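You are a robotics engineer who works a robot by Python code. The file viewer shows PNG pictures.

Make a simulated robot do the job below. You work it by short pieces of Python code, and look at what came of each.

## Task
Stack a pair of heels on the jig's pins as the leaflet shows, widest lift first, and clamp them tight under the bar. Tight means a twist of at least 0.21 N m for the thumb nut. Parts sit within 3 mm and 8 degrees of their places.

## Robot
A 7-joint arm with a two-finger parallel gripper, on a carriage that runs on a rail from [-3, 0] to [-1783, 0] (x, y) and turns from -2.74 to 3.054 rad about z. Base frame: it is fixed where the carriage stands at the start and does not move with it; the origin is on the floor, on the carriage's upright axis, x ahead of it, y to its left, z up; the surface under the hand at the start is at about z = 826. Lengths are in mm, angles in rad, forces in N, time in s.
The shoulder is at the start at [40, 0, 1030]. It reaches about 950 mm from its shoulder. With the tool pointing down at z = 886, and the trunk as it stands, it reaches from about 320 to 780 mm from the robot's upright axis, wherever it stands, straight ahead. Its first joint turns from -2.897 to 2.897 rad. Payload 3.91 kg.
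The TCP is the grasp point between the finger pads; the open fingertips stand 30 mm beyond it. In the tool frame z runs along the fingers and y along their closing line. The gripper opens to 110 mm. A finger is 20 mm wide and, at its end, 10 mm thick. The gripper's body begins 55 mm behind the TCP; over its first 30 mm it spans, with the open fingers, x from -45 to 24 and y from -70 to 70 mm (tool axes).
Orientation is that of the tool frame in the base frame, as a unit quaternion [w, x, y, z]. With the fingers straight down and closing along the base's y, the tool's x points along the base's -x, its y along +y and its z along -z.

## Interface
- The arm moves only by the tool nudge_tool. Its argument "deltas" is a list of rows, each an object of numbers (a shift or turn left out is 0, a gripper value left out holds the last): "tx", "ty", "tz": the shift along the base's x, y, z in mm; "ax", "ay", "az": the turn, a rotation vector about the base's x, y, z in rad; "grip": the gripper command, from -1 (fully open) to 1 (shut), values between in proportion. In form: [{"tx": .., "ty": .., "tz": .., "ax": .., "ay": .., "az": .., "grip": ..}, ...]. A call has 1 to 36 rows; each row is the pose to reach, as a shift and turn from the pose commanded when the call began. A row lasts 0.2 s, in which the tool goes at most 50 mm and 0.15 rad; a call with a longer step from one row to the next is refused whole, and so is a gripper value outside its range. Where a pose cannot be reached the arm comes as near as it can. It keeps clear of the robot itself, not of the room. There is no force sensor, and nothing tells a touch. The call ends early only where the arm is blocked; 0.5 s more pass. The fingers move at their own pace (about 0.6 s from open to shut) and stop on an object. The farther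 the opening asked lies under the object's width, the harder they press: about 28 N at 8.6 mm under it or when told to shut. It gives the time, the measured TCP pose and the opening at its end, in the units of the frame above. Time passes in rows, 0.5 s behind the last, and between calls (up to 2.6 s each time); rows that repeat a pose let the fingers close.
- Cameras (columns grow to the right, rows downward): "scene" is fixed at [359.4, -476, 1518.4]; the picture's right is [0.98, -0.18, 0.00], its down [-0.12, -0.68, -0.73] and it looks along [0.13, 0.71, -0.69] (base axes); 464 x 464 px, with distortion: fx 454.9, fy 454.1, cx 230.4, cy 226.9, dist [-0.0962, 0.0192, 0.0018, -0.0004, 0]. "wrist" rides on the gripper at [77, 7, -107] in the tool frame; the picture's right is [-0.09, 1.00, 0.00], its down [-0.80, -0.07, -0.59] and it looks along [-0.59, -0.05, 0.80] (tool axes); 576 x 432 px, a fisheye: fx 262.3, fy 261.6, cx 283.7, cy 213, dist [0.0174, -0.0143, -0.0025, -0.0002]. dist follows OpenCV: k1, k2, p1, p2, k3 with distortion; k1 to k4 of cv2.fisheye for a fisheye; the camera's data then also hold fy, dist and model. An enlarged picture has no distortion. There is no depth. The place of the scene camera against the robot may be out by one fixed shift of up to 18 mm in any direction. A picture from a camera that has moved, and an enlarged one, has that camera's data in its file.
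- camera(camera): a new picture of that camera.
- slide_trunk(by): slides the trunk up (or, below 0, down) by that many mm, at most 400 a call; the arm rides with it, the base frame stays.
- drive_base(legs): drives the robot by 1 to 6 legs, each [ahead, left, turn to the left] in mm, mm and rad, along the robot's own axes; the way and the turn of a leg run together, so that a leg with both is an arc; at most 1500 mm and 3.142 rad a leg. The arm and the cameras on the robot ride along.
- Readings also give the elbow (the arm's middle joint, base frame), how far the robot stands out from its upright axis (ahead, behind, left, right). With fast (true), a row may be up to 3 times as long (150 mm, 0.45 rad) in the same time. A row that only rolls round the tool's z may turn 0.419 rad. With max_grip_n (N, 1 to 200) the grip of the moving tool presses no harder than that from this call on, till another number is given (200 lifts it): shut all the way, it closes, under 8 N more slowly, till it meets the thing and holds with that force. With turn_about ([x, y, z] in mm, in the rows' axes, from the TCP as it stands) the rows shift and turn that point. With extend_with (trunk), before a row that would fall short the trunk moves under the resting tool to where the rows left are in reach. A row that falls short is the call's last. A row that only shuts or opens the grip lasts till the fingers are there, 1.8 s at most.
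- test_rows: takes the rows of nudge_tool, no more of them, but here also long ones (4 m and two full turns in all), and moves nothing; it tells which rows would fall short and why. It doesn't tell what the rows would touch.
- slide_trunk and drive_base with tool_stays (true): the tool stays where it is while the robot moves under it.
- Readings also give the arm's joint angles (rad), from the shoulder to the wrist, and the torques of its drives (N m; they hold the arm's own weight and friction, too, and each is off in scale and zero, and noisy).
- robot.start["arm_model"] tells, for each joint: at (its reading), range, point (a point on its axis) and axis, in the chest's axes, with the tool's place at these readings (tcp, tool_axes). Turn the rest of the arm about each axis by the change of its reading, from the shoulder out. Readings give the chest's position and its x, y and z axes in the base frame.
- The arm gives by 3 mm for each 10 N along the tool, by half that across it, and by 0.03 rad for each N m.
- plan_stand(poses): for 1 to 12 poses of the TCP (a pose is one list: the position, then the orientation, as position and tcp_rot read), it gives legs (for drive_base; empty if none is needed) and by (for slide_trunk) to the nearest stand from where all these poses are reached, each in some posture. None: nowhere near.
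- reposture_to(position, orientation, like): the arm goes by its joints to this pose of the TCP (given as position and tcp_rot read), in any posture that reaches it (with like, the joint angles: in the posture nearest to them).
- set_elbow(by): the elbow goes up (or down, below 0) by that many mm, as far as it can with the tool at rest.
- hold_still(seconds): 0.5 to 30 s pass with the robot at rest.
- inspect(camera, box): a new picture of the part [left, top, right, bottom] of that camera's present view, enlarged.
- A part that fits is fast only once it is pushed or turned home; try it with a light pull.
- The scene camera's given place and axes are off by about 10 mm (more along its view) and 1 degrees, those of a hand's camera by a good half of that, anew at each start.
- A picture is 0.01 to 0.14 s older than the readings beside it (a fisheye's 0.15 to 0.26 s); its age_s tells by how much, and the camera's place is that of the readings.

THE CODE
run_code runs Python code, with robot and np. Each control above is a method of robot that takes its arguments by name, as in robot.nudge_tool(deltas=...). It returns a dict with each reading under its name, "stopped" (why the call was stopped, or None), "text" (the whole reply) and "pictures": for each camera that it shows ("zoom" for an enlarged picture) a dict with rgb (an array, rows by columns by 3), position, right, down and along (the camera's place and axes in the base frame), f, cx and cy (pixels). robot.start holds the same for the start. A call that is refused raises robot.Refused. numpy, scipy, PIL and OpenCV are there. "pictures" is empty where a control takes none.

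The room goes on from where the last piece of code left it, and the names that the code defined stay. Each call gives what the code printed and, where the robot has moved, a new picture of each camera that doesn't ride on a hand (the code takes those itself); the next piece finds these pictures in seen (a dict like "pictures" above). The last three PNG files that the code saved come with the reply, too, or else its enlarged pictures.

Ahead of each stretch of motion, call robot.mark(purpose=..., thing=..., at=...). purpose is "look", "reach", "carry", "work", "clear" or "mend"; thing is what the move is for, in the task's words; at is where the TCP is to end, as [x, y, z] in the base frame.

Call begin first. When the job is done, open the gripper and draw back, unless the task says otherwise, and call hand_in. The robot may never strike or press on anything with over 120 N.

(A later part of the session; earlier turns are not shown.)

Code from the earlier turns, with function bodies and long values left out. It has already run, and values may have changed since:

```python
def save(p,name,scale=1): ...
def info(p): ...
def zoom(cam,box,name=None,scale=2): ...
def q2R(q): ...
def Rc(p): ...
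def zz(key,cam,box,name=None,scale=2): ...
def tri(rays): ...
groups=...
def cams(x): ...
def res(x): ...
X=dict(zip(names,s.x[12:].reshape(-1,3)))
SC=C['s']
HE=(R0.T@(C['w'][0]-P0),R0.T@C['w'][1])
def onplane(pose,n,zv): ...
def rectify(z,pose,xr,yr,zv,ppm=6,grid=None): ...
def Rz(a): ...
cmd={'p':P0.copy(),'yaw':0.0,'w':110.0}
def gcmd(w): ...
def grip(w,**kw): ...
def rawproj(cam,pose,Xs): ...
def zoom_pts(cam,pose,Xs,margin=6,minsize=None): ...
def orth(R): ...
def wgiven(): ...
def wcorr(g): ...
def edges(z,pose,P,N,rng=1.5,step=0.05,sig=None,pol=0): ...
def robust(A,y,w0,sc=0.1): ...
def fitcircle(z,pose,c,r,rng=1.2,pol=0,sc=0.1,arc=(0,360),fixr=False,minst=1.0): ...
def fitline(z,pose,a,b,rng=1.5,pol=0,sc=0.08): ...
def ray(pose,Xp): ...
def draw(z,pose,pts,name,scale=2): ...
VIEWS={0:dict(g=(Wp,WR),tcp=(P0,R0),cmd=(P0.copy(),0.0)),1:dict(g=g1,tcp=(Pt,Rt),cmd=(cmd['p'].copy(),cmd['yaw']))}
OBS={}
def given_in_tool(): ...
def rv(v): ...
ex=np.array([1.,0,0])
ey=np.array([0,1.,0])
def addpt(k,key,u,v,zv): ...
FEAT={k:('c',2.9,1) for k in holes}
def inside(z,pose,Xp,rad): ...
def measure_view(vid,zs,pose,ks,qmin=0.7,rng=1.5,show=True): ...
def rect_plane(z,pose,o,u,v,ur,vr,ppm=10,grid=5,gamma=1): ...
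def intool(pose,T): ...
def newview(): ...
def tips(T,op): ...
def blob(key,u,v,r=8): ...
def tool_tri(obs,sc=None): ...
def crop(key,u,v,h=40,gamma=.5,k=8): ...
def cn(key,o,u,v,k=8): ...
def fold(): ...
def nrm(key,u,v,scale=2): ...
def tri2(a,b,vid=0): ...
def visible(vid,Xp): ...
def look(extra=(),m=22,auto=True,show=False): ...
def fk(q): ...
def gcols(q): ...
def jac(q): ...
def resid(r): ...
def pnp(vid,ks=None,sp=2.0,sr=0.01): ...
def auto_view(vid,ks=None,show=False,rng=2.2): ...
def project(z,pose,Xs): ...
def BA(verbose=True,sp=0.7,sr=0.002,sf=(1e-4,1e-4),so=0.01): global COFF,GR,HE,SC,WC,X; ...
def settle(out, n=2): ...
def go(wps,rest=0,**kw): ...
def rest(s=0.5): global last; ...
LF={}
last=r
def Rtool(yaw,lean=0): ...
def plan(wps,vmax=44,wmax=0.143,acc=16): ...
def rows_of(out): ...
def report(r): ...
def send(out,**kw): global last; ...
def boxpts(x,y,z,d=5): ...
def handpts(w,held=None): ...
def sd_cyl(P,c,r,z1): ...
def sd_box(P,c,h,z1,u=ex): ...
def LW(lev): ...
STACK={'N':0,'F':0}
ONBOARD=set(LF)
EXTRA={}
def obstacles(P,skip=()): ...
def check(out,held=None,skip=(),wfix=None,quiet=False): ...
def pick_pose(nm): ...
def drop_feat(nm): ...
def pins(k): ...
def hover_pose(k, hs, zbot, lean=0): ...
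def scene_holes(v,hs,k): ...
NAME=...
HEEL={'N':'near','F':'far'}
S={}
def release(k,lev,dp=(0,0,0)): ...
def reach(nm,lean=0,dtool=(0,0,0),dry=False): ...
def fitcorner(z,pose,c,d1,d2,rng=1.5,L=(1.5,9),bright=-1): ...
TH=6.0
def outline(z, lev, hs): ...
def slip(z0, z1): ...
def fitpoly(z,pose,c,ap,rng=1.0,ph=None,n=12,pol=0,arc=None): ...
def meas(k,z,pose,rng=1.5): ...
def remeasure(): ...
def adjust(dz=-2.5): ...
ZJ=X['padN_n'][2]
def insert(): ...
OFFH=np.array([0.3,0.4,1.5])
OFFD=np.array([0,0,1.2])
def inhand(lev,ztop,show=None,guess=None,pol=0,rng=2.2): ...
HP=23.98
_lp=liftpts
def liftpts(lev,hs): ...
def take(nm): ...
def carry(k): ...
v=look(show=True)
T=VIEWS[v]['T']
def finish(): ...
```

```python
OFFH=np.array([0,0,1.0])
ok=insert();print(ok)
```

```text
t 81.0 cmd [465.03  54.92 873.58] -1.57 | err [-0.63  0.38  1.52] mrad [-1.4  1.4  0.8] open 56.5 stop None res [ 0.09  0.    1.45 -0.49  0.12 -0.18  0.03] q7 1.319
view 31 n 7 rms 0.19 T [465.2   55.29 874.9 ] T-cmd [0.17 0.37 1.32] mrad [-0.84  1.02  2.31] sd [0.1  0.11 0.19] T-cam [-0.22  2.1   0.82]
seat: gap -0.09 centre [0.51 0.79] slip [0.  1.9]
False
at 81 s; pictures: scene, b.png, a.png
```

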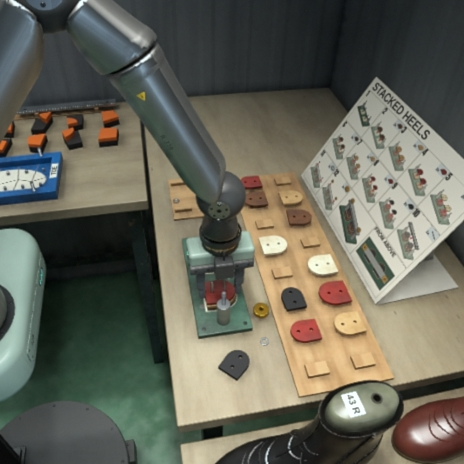

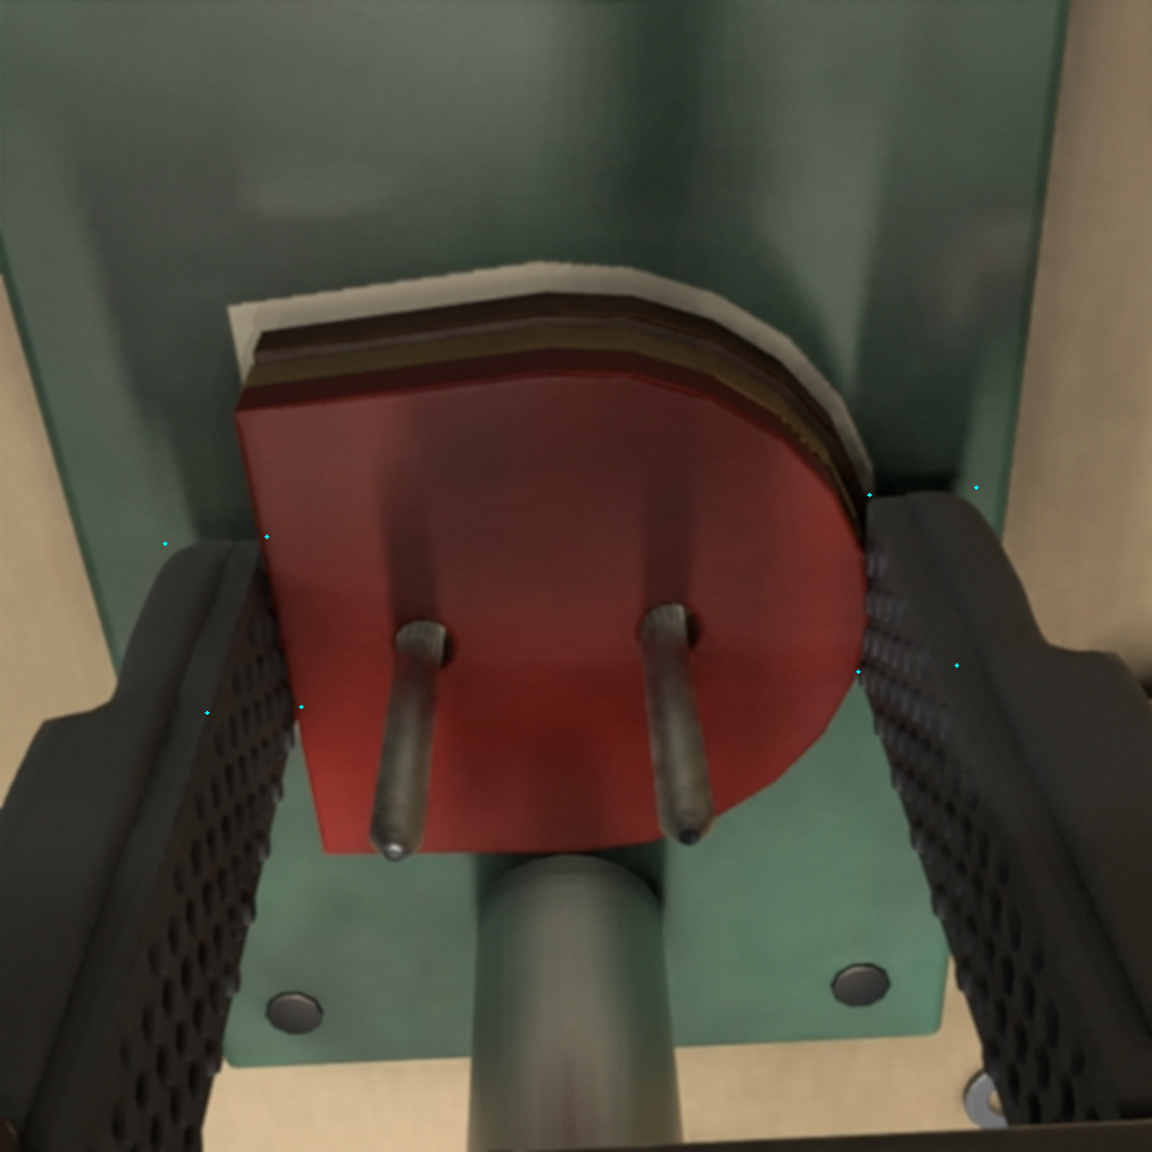

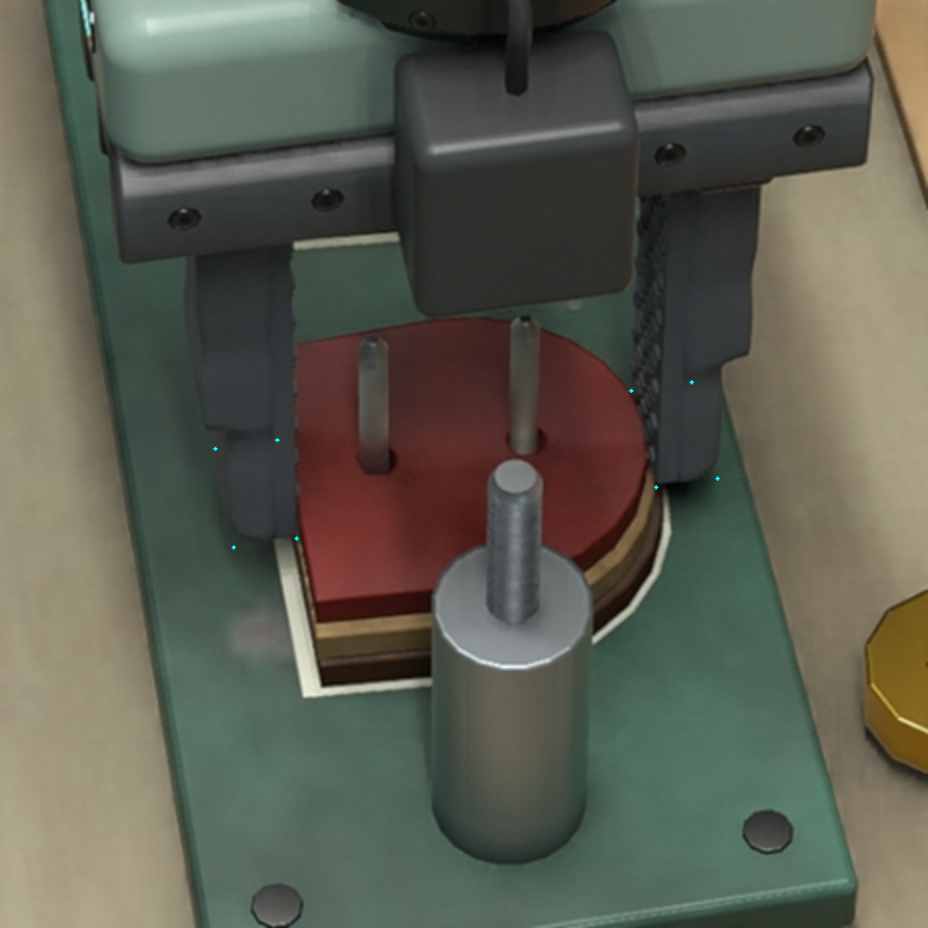

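```python
def slip(z0,z1):
    Rl=rv([0,cmd['lean'],0]);ps=(Rl@HE[0],Rl@HE[1]);hs=S['hs2']@Rl.T;L,W=LW(S['lev']);o=[]
    for sx in(1,-1):
        P=hs[0]+np.linspace(-11,-4,10)[:,None]*ey+[sx*(W/2-0.8),0,0];N=np.tile(sx*ex,(10,1))
        t0,_=edges(z0,ps,P,N,1.0);P=P+t0[:,None]*N
        t1,st=edges(z1,ps,P,N,0.7);o.append(np.median(t1) if np.median(st)>.7 else 9)
    return np.round(o,2)
print(slip(VIEWS[30]['zw'],VIEWS[31]['zw']))
finish()
assert reach('r2');take('r2');carry('F')
```

```text
[ 0.05 -0.01]
t 82.0 cmd [465.03  54.92 873.58] -1.57 | err [ 0.97  0.18 -1.68] mrad [-2.8 -0.   0.8] open 65.5 stop None res [ 0.93 -0.41  1.04 -0.75  0.02  0.06  0.03] q7 1.318
rows 29 clear [('stackN', (1.3, 0)), ('r2', (3.6, 27)), ('N1t', (15.6, 0)), ('N2t', (21.3, 0))]
Traceback (most recent call last):
  File "code53", line 11, in <module>
    assert reach('r2');take('r2');carry('F')
           ~~~~~^^^^^^
  File "code42", line 22, in reach
    if best is None: check(out);raise RuntimeError('no path')
                                ^^^^^^^^^^^^^^^^^^^^^^^^^^^^^
RuntimeError: no path
at 82 s; pictures: scene
```

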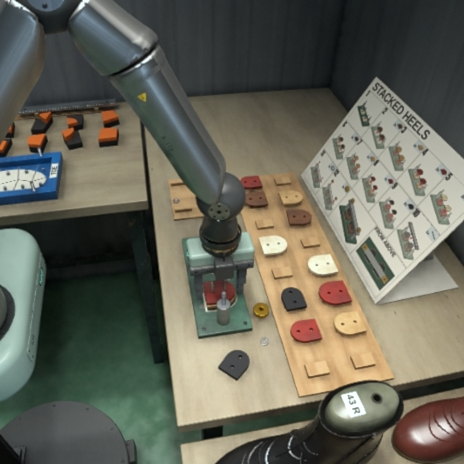

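```python
_obs=obstacles
def obstacles(P,skip=()):
    o=_obs(P,skip)
    for k in'NF':
        if 'stack'+k in o: o['stack'+k]=min(sd_box(P,X[k+'1t']+(LW(l)[0]/2-14)*ex,(LW(l)[0]/2,LW(l)[1]/2),ZJ+6*(l+1)).min() for l in range(STACK[k]))
    return o
EXTRA['kA']=lambda P:sd_box(P,np.array([599.,22]),(21,25),840.5)
assert reach('r2');take('r2');carry('F')
```

```text
rows 28 clear [('stackN', (3.6, 0)), ('r2', (3.6, 26)), ('postN', (14.4, 6)), ('N1t', (14.9, 2))]
t 87.9 cmd [681.82  20.4  863.78] 1.571 | err [-1.92  0.1   0.72] mrad [-2.8 -2.8 -2.8] open 65.5 stop None res [ 0.17 -0.97  0.1   0.14 -0.02 -0.08  0.08] q7 -1.321
t 88.7 cmd [681.82  20.4  863.78] 1.571 | err [-1.92  0.2   0.72] mrad [-2.8 -2.8 -2.8] open 56.2 stop None res [ 0.48 -0.43  0.55 -0.35 -0.02  0.06  0.07] q7 -1.321
view 32 n 5 rms 0.26 T [679.64  20.52 865.  ] T-cmd [-2.18  0.12  1.22] mrad [-11.56  -6.08  -4.62] sd [0.16 0.15 0.67] T-cam [0.14 1.8  0.94]
in hand [ -0.15 -14.39  25.12] [-0.16  9.56 25.12] yaw mrad -0.4 r,q [(2.95, 0.9), (2.95, 0.96)] z by spacing 25.29 assumed 25.12
in hand [ -0.22 -14.4   25.24] [-0.23  9.57 25.24] yaw mrad -0.5 r,q [(2.95, 0.9), (2.96, 0.98)] z by spacing 25.27 assumed 25.24
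rows 27 clear [('F1t', (3.7, 26)), ('F2t', (4.8, 25)), ('postF', (15.4, 26)), ('c2', (20.5, 0))]
t 94.5 cmd [464.55 146.16 915.24] -1.57 | err [-2.05  0.44  2.06] mrad [ 0.   0.  -1.1] open 56.1 stop None res [ 0.63 -0.14  0.76 -0.65  0.01  0.15  0.03] q7 1.585
view 33 n 9 rms 0.43 T [463.49 146.19 917.06] T-cmd [-1.06  0.03  1.82] mrad [2.97 0.28 1.  ] sd [0.1  0.12 0.19] T-cam [ 0.75 -0.42  0.89]
in hand [ -0.21 -14.4   25.24] [-0.23  9.55 25.24] yaw mrad -0.8 r,q [(2.95, 1.0), (2.96, 0.98)] z by spacing 25.38 assumed 25.24
wrist holes-pins [-0.98  0.1  -1.18  0.11] scene holes-pins [-0.87 -0.16 -1.05  0.02] q 1.0
at 95 s; pictures: scene, b.png, a.png
```

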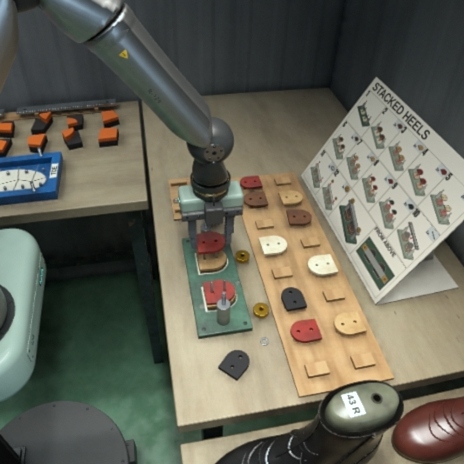

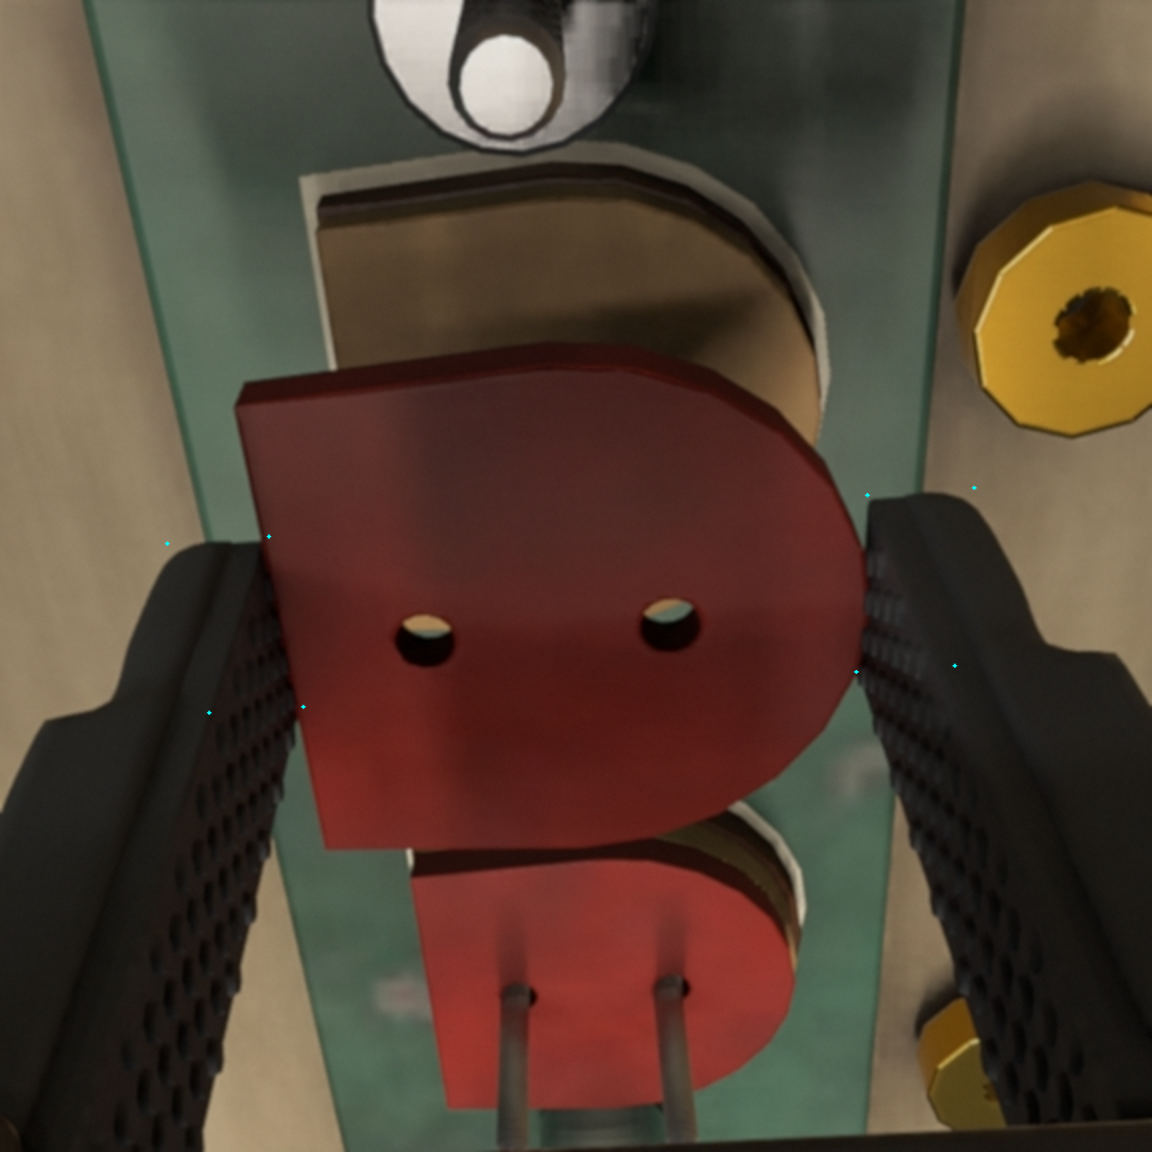

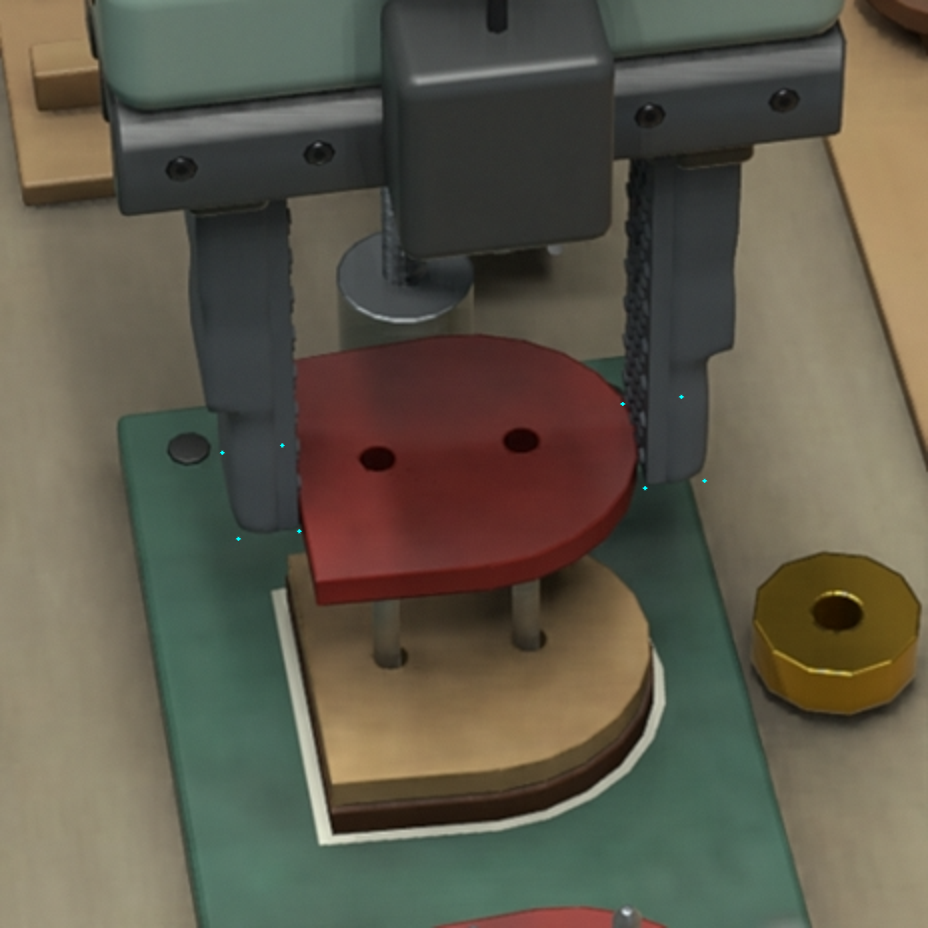

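```python
assert insert();finish();save(VIEWS[max(VIEWS)]['zs'],'c.png',2)
assert reach('c1');take('c1');carry('F')
```

```text
t 96.7 cmd [464.84 146.13 873.87] -1.57 | err [ 1.06 -0.13  0.93] mrad [1.4 4.2 0.8] open 56.1 stop None res [ 0.18  0.12  0.82 -1.19  0.04 -0.23  0.14] q7 1.539
view 34 n 9 rms 0.43 T [465.18 146.26 875.21] T-cmd [0.34 0.12 1.33] mrad [1.66 3.61 1.95] sd [0.06 0.06 0.1 ] T-cam [-0.03  0.4  -0.39]
seat: gap -0.06 centre [0.53 0.14] slip [0.04 0.03]
t 97.8 cmd [464.84 146.13 873.87] -1.57 | err [ 1.16 -0.03  0.93] mrad [1.4 4.2 0.8] open 64.9 stop None res [ 0.44 -0.62  0.9  -0.06  0.05 -0.05  0.05] q7 1.539
rows 10 clear [('c1', (3.6, 8)), ('stackF', (3.7, 0)), ('F2t', (12.6, 4)), ('F1t', (13.2, 2))]
t 100.2 cmd [602.01 166.33 863.75] -1.571 | err [-0.51  0.67  1.15] mrad [0.  0.  1.1] open 63.9 stop None res [ 0.55 -0.38  0.67 -0.8   0.11 -0.08  0.02] q7 1.581
t 100.7 cmd [602.01 166.33 863.75] -1.571 | err [-0.51  0.67  1.05] mrad [ 0.   0.  -0.3] open 55.0 stop None res [ 0.28  0.12  0.69 -0.52 -0.05  0.06  0.06] q7 1.581
view 35 n 3 rms 0.21 T [602.1  167.69 864.64] T-cmd [0.09 1.37 0.88] mrad [0.71 2.13 1.73] sd [0.25 0.27 0.59] T-cam [ 1.47  0.03 -0.52]
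in hand [ -1.25 -14.02  24.78] [-1.18  9.92 24.78] yaw mrad 2.9 r,q [(2.93, 1.0), (2.94, 1.0)] z by spacing 24.98 assumed 24.78
in hand [ -1.39 -14.04  24.92] [-1.31  9.97 24.92] yaw mrad 3.3 r,q [(2.94, 1.0), (2.95, 1.0)] z by spacing 24.78 assumed 24.92
rows 8 clear [('F1t', (3.7, 7)), ('F2t', (4.9, 6)), ('postF', (16.6, 7)), ('studF', (23.7, 5))]
t 102.6 cmd [464.17 147.28 914.92] -1.573 | err [0.93 1.42 1.98] mrad [0.  0.  2.7] open 55.0 stop None res [ 0.4   0.3   0.57 -1.11 -0.02  0.07  0.06] q7 1.571
view 36 n 7 rms 0.42 T [465.12 148.24 915.63] T-cmd [0.95 0.96 0.71] mrad [ 0.03 -1.17  4.2 ] sd [0.11 0.12 0.22] T-cam [-0.83  0.25  0.44]
in hand [ -1.31 -13.78  24.92] [-1.24 10.19 24.92] yaw mrad 3.0 r,q [(2.94, 1.0), (2.94, 1.0)] z by spacing 24.99 assumed 24.92
wrist holes-pins [1.31 0.99 1.13 1.08] scene holes-pins [1.55 1.05 1.34 0.84] q 1.0
at 103 s; pictures: scene, c.png, b.png, a.png
```

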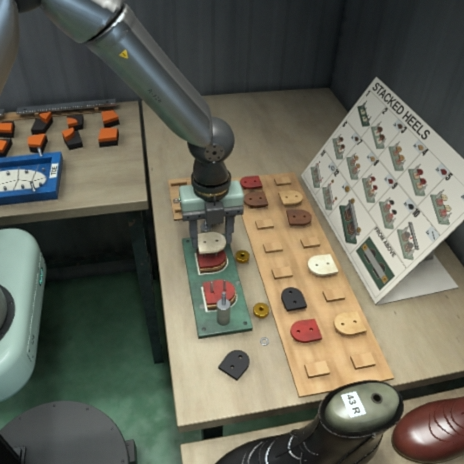

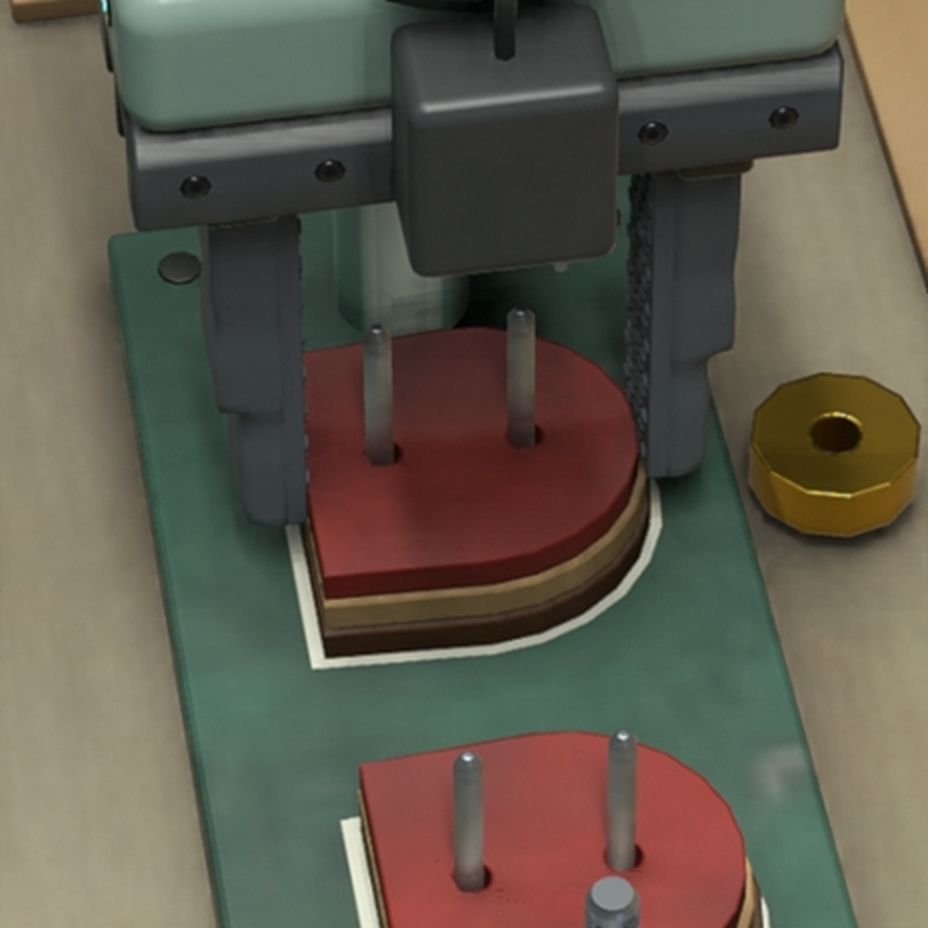

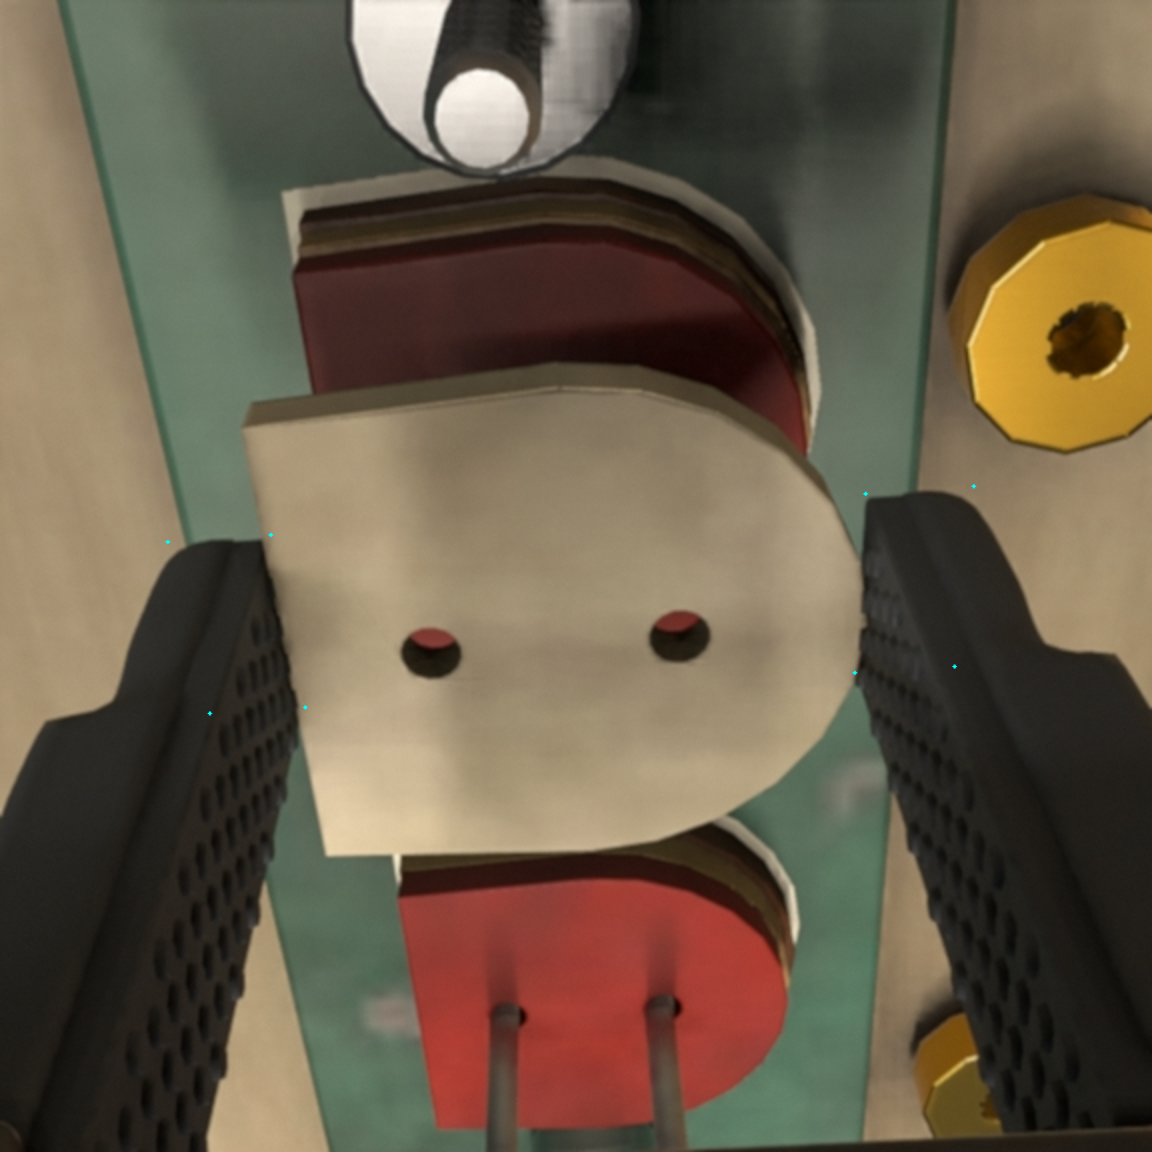

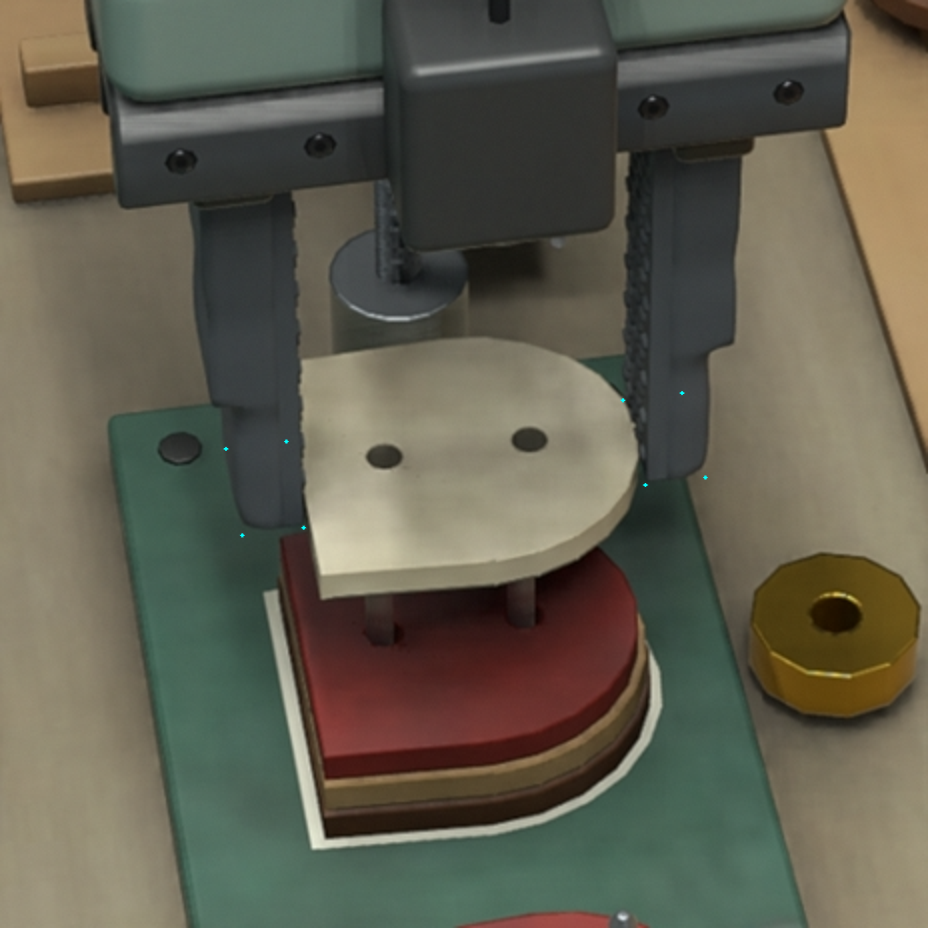

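```python
ZR=839.87-6.0;groups['ris']=[]
def add_riser(tag,c):
    z=zoom_pts('scene',SC,np.array([[c[0]+a,c[1]+b,ZR] for a in(-30,30) for b in(-25,25)]));o=[]
    for sx in(-1,1):
        for sy in(-1,1):
            p=np.array([c[0]+sx*18.6,c[1]+sy*11.5,ZR])
            for rg in(2.5,1.0): p,q=fitcorner(z,SC,p,-sx*ex,-sy*ey,rg,L=(2,14))
            k=f'ri{tag}{"mp"[sx>0]}{"mp"[sy>0]}';o.append((k,p[:2].round(1),round(q,2)))
            if q>.8: X[k]=p;FEAT[k]=('k',-sx*ex,-sy*ey,-1);OBS[('s',k)]=(ray(SC,p),.2);groups['ris'].append(k)
    print(o)
add_riser('t1',(600,93.3));add_riser('c1',(600,166.3));add_riser('b1',(600,239.3));add_riser('b2',(683.5,166.3));add_riser('r2',(683.5,20.3))
Tprev=VIEWS[36]['T'];auto_view(36,show=True);print(VIEWS[36]['T'][0]-Tprev[0])
```

```text
[('rit1mm', array([581.,  81.]), np.float64(1.0)), ('rit1mp', array([580.9, 104.3]), np.float64(0.97)), ('rit1pm', array([618.3,  81.3]), np.float64(1.0)), ('rit1pp', array([618. , 104.7]), np.float64(0.97))]
[('ric1mm', array([581. , 153.9]), np.float64(1.0)), ('ric1mp', array([580.9, 177.4]), np.float64(0.73)), ('ric1pm', array([618.2, 154.3]), np.float64(1.0)), ('ric1pp', array([618. , 177.4]), np.float64(0.93))]
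[('rib1mm', array([581. , 226.7]), np.float64(1.0)), ('rib1mp', array([580.9, 250.1]), np.float64(0.83)), ('rib1pm', array([618.3, 227.1]), np.float64(1.0)), ('rib1pp', array([617.9, 250.4]), np.float64(1.0))]
[('rib2mm', array([664.8, 154.2]), np.float64(1.0)), ('rib2mp', array([664.7, 177.2]), np.float64(0.9)), ('rib2pm', array([702.1, 154.3]), np.float64(1.0)), ('rib2pp', array([701.8, 177.6]), np.float64(0.97))]
[('rir2mm', array([664.9,   8.1]), np.float64(1.0)), ('rir2mp', array([664.8,  31.5]), np.float64(1.0)), ('rir2pm', array([702.1,   8.4]), np.float64(1.0)), ('rir2pp', array([701.9,  31.6]), np.float64(1.0))]
36 c2a 0.37,-1.05 r2.78 q1.0 | c2b 0.45,-1.09 r2.78 q1.0 | sc3 0.02,-0.06 r3.70 q0.9 | sc4 0.18,-0.30 r3.74 q0.9 | padN_n(X) -0.76,-6.76 r0.00 q0.1 | padN_f(X) 0.00,-0.49 r0.00 q0.0 | padF_n(X) 1.25,-0.14 r0.00 q0.1 | padF_f -0.01,-0.17 r0.00 q0.9 | nutN(X) -0.19,-0.99 r13.88 q0.4 | nutF 0.22,-0.42 r13.99 q0.9 | studF -0.04,0.05 r2.99 q1.0 | rit1mm -0.45,0.15 r0.00 q0.8 | rit1mp -0.39,0.27 r0.00 q0.8 | rit1pm 0.00,-0.27 r0.00 q1.0 | rit1pp 0.29,0.06 r0.00 q1.0 | ric1mm 0.25,0.41 r0.00 q1.0 | ric1pm -0.12,0.27 r0.00 q1.0 | ric1pp 0.12,0.41 r0.00 q1.0 | rib1mm -0.10,0.50 r0.00 q1.0 | rib1mp -0.29,0.26 r0.00 q1.0 | rib1pm -0.30,0.36 r0.00 q1.0 | rib2mm 0.47,-0.12 r0.00 q1.0 | rib2mp -0.32,0.31 r0.00 q1.0 | rib2pm 0.14,-0.04 r0.00 q0.9 | rir2mm(X) -0.04,-0.63 r0.00 q0.3 | rir2mp -0.24,-0.30 r0.00 q1.0 | rir2pm(X) 0.25,0.65 r0.00 q0.6 | rir2pp 0.34,-0.06 r0.00 q1.0
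view 36 n 22 rms 1.37 T [465.   148.32 915.92] T-cmd [0.83 1.04 0.99] mrad [-2.75 -1.62  1.68] sd [0.1  0.1  0.18] T-cam [-0.8   0.61  0.51]
[-0.12  0.07  0.29]
at 103 s; pictures: 539_zoom.png, 540_zoom.png, 541_zoom.png
```

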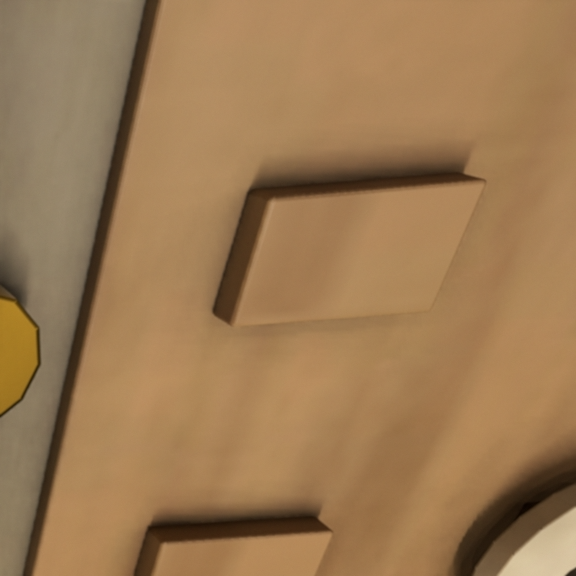

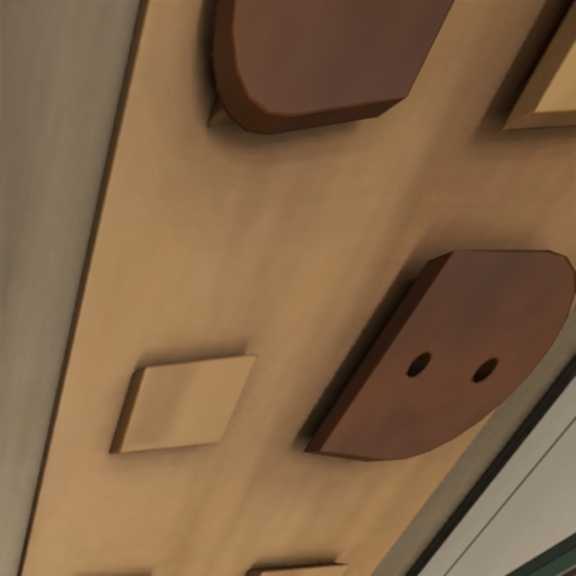

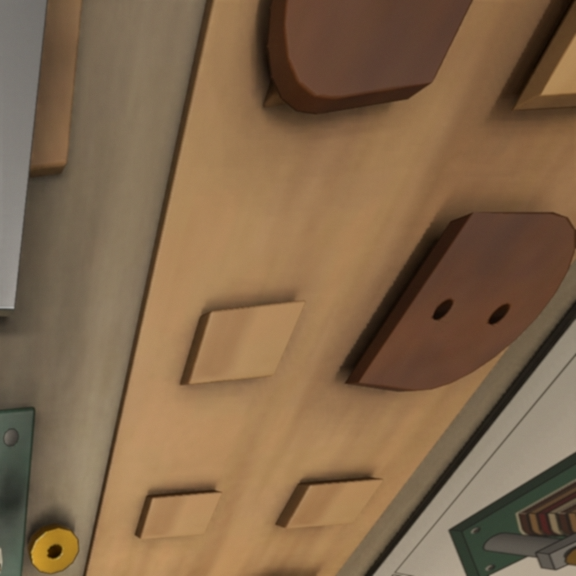

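```python
pnp(36,ks=[k for k in FEAT if k[:2]!='ri']);V=VIEWS[36];print(V['T'][0]-Tprev[0])
zs_=[]
for k in list(groups['ris']):
    if (36,k) in OBS:
        Xp,e=tri([(SC[0],SC[1]@np.r_[OBS[('s',k)][0],1]),(V['pose'][0],V['pose'][1]@np.r_[OBS[(36,k)][0],1])]);zs_.append(Xp[2])
print(np.round(zs_,2));ZR=float(np.median(zs_))
for k in groups['ris']: X[k]=onplane(V['pose'],OBS[(36,k)][0],ZR) if (36,k) in OBS else onplane(SC,OBS[('s',k)][0],ZR)
_mv=measure_view
def measure_view(vid,zs,pose,ks,**kw):
    _mv(vid,zs,pose,ks,**kw)
    for k in ks:
        if k[:2]=='ri' and (vid,k) in OBS: OBS[(vid,k)]=(OBS[(vid,k)][0],0.3)
S['Hw'],S['Hs']=scene_holes(36,S['hs2'],'F')
assert insert();finish();save(VIEWS[max(VIEWS)]['zs'],'c.png',2)
assert reach('c2');take('c2');carry('N')
```

```text
[-0.05  0.02 -0.01]
[833.21 833.16 833.44 833.33 833.18 833.14 833.11 832.91 832.93 832.9  833.49 832.98 833.29 833.26 833.13]
wrist holes-pins [1.26 1.01 1.09 1.1 ] scene holes-pins [1.55 1.06 1.34 0.84] q 1.0
t 104.6 cmd [463.53 146.95 879.56] -1.576 | err [-0.83  0.75  0.94] mrad [-1.4 -1.4 -1.7] open 55.0 stop None res [ 0.76  0.16  0.97  0.26 -0.01  0.12  0.01] q7 1.534
view 37 n 17 rms 0.29 T [462.94 146.61 880.73] T-cmd [-0.59 -0.34  1.17] mrad [-0.63 -2.85 -1.5 ] sd [0.06 0.07 0.12] T-cam [ 0.86 -0.37  0.3 ]
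seat: gap -0.23 centre [-0.93 -0.6 ] slip [-0.05 -0.01]
t 105.6 cmd [463.53 146.95 879.56] -1.576 | err [-0.83  0.25 -1.16] mrad [-1.4 -4.2 -1.7] open 64.2 stop None res [ 0.41 -0.64  0.61  0.02 -0.02  0.09  0.11] q7 1.532
rows 28 clear [('c2', (3.6, 27)), ('stackF', (3.7, 0)), ('F1t', (15.1, 4)), ('F2t', (19.1, 0))]
t 111.7 cmd [682.5   93.39 863.78] 1.57 | err [ 0.3  -0.49  0.62] mrad [-2.8  0.   3.2] open 64.2 stop None res [ 0.46 -0.32  0.38 -0.15 -0.   -0.01  0.16] q7 -1.232
t 112.2 cmd [682.5   93.39 863.78] 1.57 | err [ 0.3  -0.49  0.42] mrad [-2.8  0.   3.2] open 54.8 stop None res [ 0.21 -0.25  0.8  -0.51 -0.   -0.01  0.04] q7 -1.232
view 38 n 11 rms 0.61 T [682.42  93.14 864.86] T-cmd [-0.08 -0.25  1.09] mrad [-7.81  0.05  3.16] sd [0.16 0.21 0.33] T-cam [-0.26  1.16  1.07]
in hand [ -0.71 -13.93  24.99] [-0.61 10.13 24.99] yaw mrad 3.9 r,q [(2.94, 1.0), (2.93, 1.0)] z by spacing 24.61 assumed 24.99
in hand [ -0.55 -13.89  24.72] [-0.46 10.11 24.72] yaw mrad 3.8 r,q [(2.93, 1.0), (2.93, 1.0)] z by spacing 24.64 assumed 24.72
rows 27 clear [('N1t', (3.7, 26)), ('N2t', (4.8, 25)), ('postN', (16.4, 24)), ('studN', (22.9, 24))]
t 118.1 cmd [464.07  54.42 914.72] -1.573 | err [ 0.33  1.78 -0.12] mrad [1.4 7.1 2.3] open 54.8 stop None res [-0.09 -0.42  0.2  -0.53 -0.06  0.15  0.1 ] q7 1.367
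view 39 n 15 rms 0.5 T [464.6   55.33 914.89] T-cmd [0.53 0.92 0.16] mrad [1.19 5.53 3.51] sd [0.11 0.15 0.17] T-cam [-0.    0.02 -0.46]
in hand [ -0.57 -13.78  24.72] [-0.37 10.22 24.72] yaw mrad 8.5 r,q [(2.94, 1.0), (2.87, 1.0)] z by spacing 24.61 assumed 24.72
wrist holes-pins [0.51 0.87 0.5  1.07] scene holes-pins [0.71 1.27 0.64 0.97] q 1.0
at 119 s; pictures: scene, c.png, b.png, a.png
```

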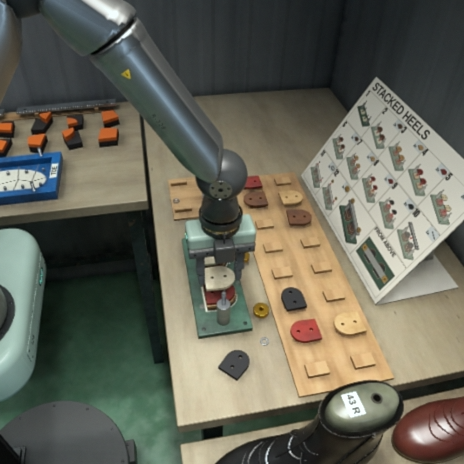

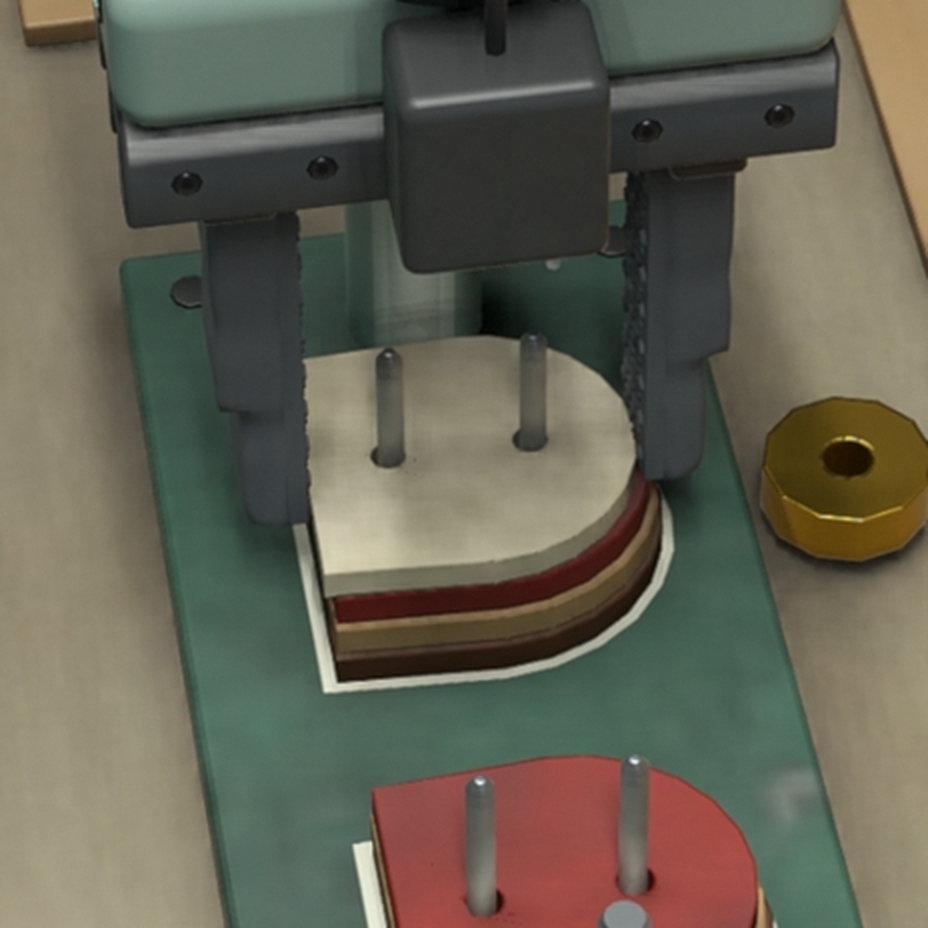

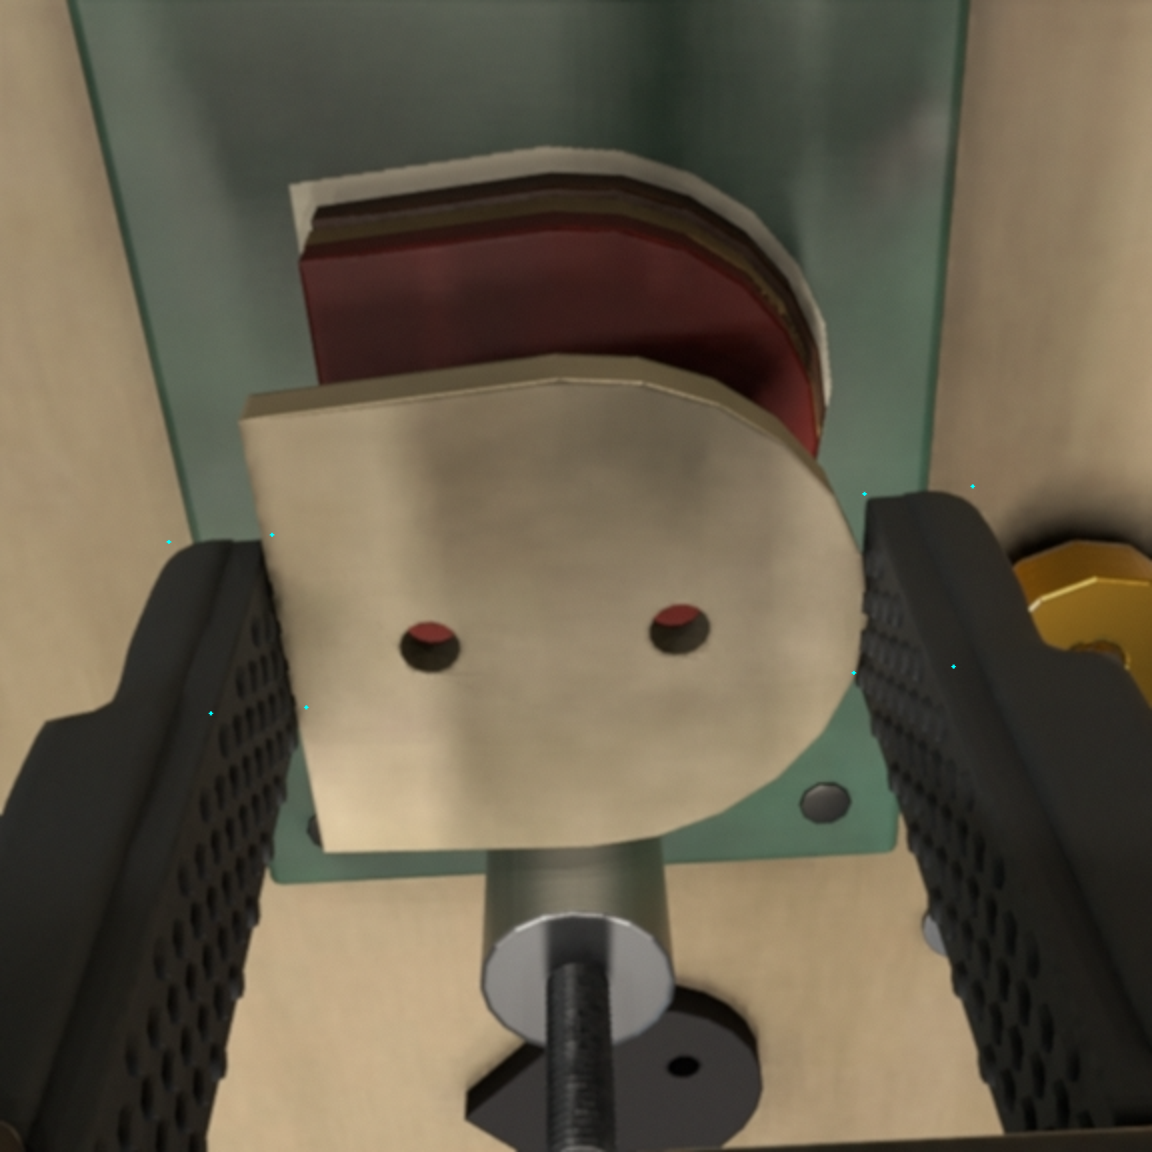

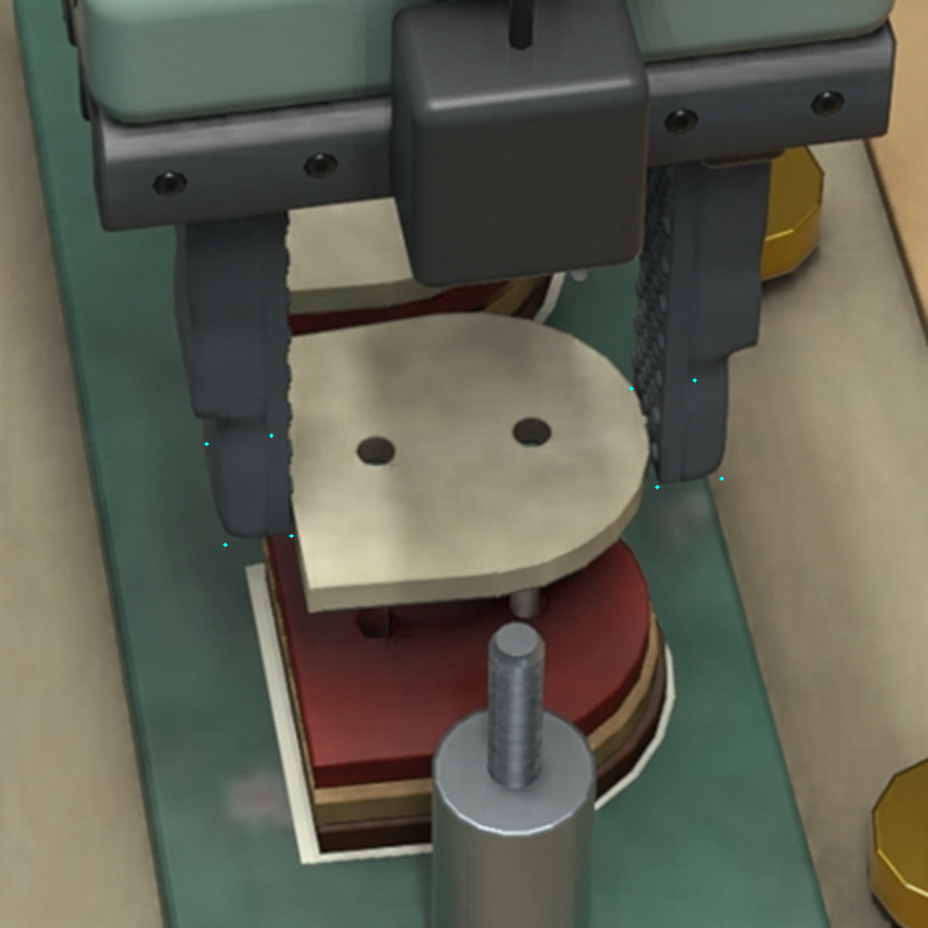

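```python
import inspect as _i
def insert():
    k,lev,v=S['k'],S['lev'],S['v'];V=VIEWS[v];Hw=0.65*S['Hw']+0.35*S['Hs'];Pn=pins(k)
    e=(Hw-Pn).mean(0);dy=np.arctan2(*(S['Hw'][1]-S['Hw'][0])[1::-1])-np.arctan2(*(Pn[1]-Pn[0])[1::-1]);off=V['T'][0]-cmd['p']
    assert np.linalg.norm(e[:2])<2.8 and np.linalg.norm((S['Hw']-S['Hs'])[:,:2],axis=1).max()<1.0
    p=cmd['p']-np.r_[(e+0.5*(OFFD-off))[:2],0];p2=cmd['p']-np.r_[(e+0.9*(OFFD-off))[:2],0]
    th=S.get('th',TH);ztop=S['Hw'][:,2].mean()-V['T'][0][2]
    low=(np.array([[10,0,30],[-10,0,30]])@V['T'][1].T)[:,2].min()
    base=ZJ+TH*STACK[k];zs=max(base+th-ztop,base+0.2-low)-OFFD[2]
    robot.mark(purpose='carry',thing=f'{NAME[lev]}, down the {HEEL[k]} pins',at=[p2[0],p2[1],zs])
    z1=S['Hw'][:,2].mean()-th;z1=p[2]-(z1-873);wp=[dict(p=p-[0,0,1.5],yaw=cmd['yaw']-dy*.7,v=2.5,r=.7)]
    if zs<z1-9: wp+=[dict(p=[p[0],p[1],z1],v=5.5),dict(p=[p2[0],p2[1],zs+5],v=12)]
    else: p2=(p+p2)/2
    go(wp+[dict(p=[p2[0],p2[1],zs],v=4.5)]);rest();v=look();T=VIEWS[v]['T'];Hn=T[0]+S['hs2']@T[1].T
    d=slip(VIEWS[S['v']]['zw'],VIEWS[v]['zw'])
    S['gap']=Hn[:,2].mean()-th-base;S['e']=(Hn-Pn).mean(0);print('seat: gap',round(S['gap'],2),'centre',S['e'][:2],'slip',d)
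    return abs(S['gap'])<1.9 and np.abs(d).max()<0.6
assert insert();finish();save(VIEWS[max(VIEWS)]['zs'],'c.png',2)
assert reach('b3');take('b3');carry('N')
```

```text
t 120.0 cmd [463.98  54.22 879.55] -1.579 | err [1.32 0.38 0.55] mrad [-1.4 -4.2 -0.4] open 54.8 stop None res [-0.2   0.72  2.75 -0.44  0.38 -0.07  0.1 ] q7 1.33
view 40 n 11 rms 0.47 T [464.27  54.94 880.17] T-cmd [0.29 0.72 0.62] mrad [-3.55 -5.46  0.48] sd [0.1  0.12 0.19] T-cam [ 0.38  1.06 -0.06]
seat: gap -0.6 centre [0.45 0.48] slip [-0.04 -0.01]
t 121.1 cmd [463.98  54.22 879.55] -1.579 | err [ 0.32  1.68 -0.85] mrad [-1.4  4.2 -0.4] open 63.8 stop None res [ 0.67 -0.61  1.04 -0.72  0.08  0.11  0.04] q7 1.33
rows 12 clear [('b3', (3.6, 11)), ('stackN', (3.9, 0)), ('N1t', (11.9, 2)), ('N2t', (19.5, 0))]
t 123.9 cmd [682.59 241.38 863.77] -1.7 | err [-1.29  2.12  1.13] mrad [1.5 1.3 0.7] open 62.8 stop None res [-0.02 -0.85  1.07 -0.11  0.11 -0.02  0.08] q7 1.859
t 124.4 cmd [682.59 241.38 863.77] -1.7 | err [-1.29  2.22  1.23] mrad [1.5 1.3 0.7] open 53.7 stop None res [ 0.01 -0.08  1.12 -0.48  0.05 -0.03  0.08] q7 1.859
view 41 n 11 rms 0.58 T [681.42 242.35 865.11] T-cmd [-1.17  0.96  1.33] mrad [1.71 2.5  1.34] sd [0.08 0.07 0.2 ] T-cam [0.41 0.45 0.29]
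in hand [ -0.79 -13.07  25.23] [-0.75 10.92 25.23] yaw mrad 1.6 r,q [(2.94, 1.0), (2.95, 1.0)] z by spacing 25.18 assumed 25.23
rows 11 clear [('N1t', (3.7, 10)), ('N2t', (4.9, 9)), ('postN', (17.7, 10)), ('t3', (20.9, 0))]
t 126.9 cmd [463.26  54.69 915.23] -1.571 | err [-0.66 -0.89  1.77] mrad [ 0.   0.  -5.5] open 53.7 stop None res [ 0.16  0.48  1.28 -0.44  0.1   0.02  0.09] q7 1.375
view 42 n 14 rms 0.56 T [462.53  54.17 916.77] T-cmd [-0.73 -0.52  1.54] mrad [-0.74 -1.85 -4.82] sd [0.12 0.16 0.18] T-cam [ 1.51  0.12 -0.37]
in hand [ -0.73 -13.07  25.23] [-0.63 10.88 25.23] yaw mrad 4.4 r,q [(2.95, 1.0), (2.9, 1.0)] z by spacing 25.42 assumed 25.23
wrist holes-pins [-0.67 -0.42 -0.74 -0.46] scene holes-pins [-0.54 -0.88 -0.62 -0.8 ] q 0.88
at 127 s; pictures: scene, c.png, b.png, a.png
```

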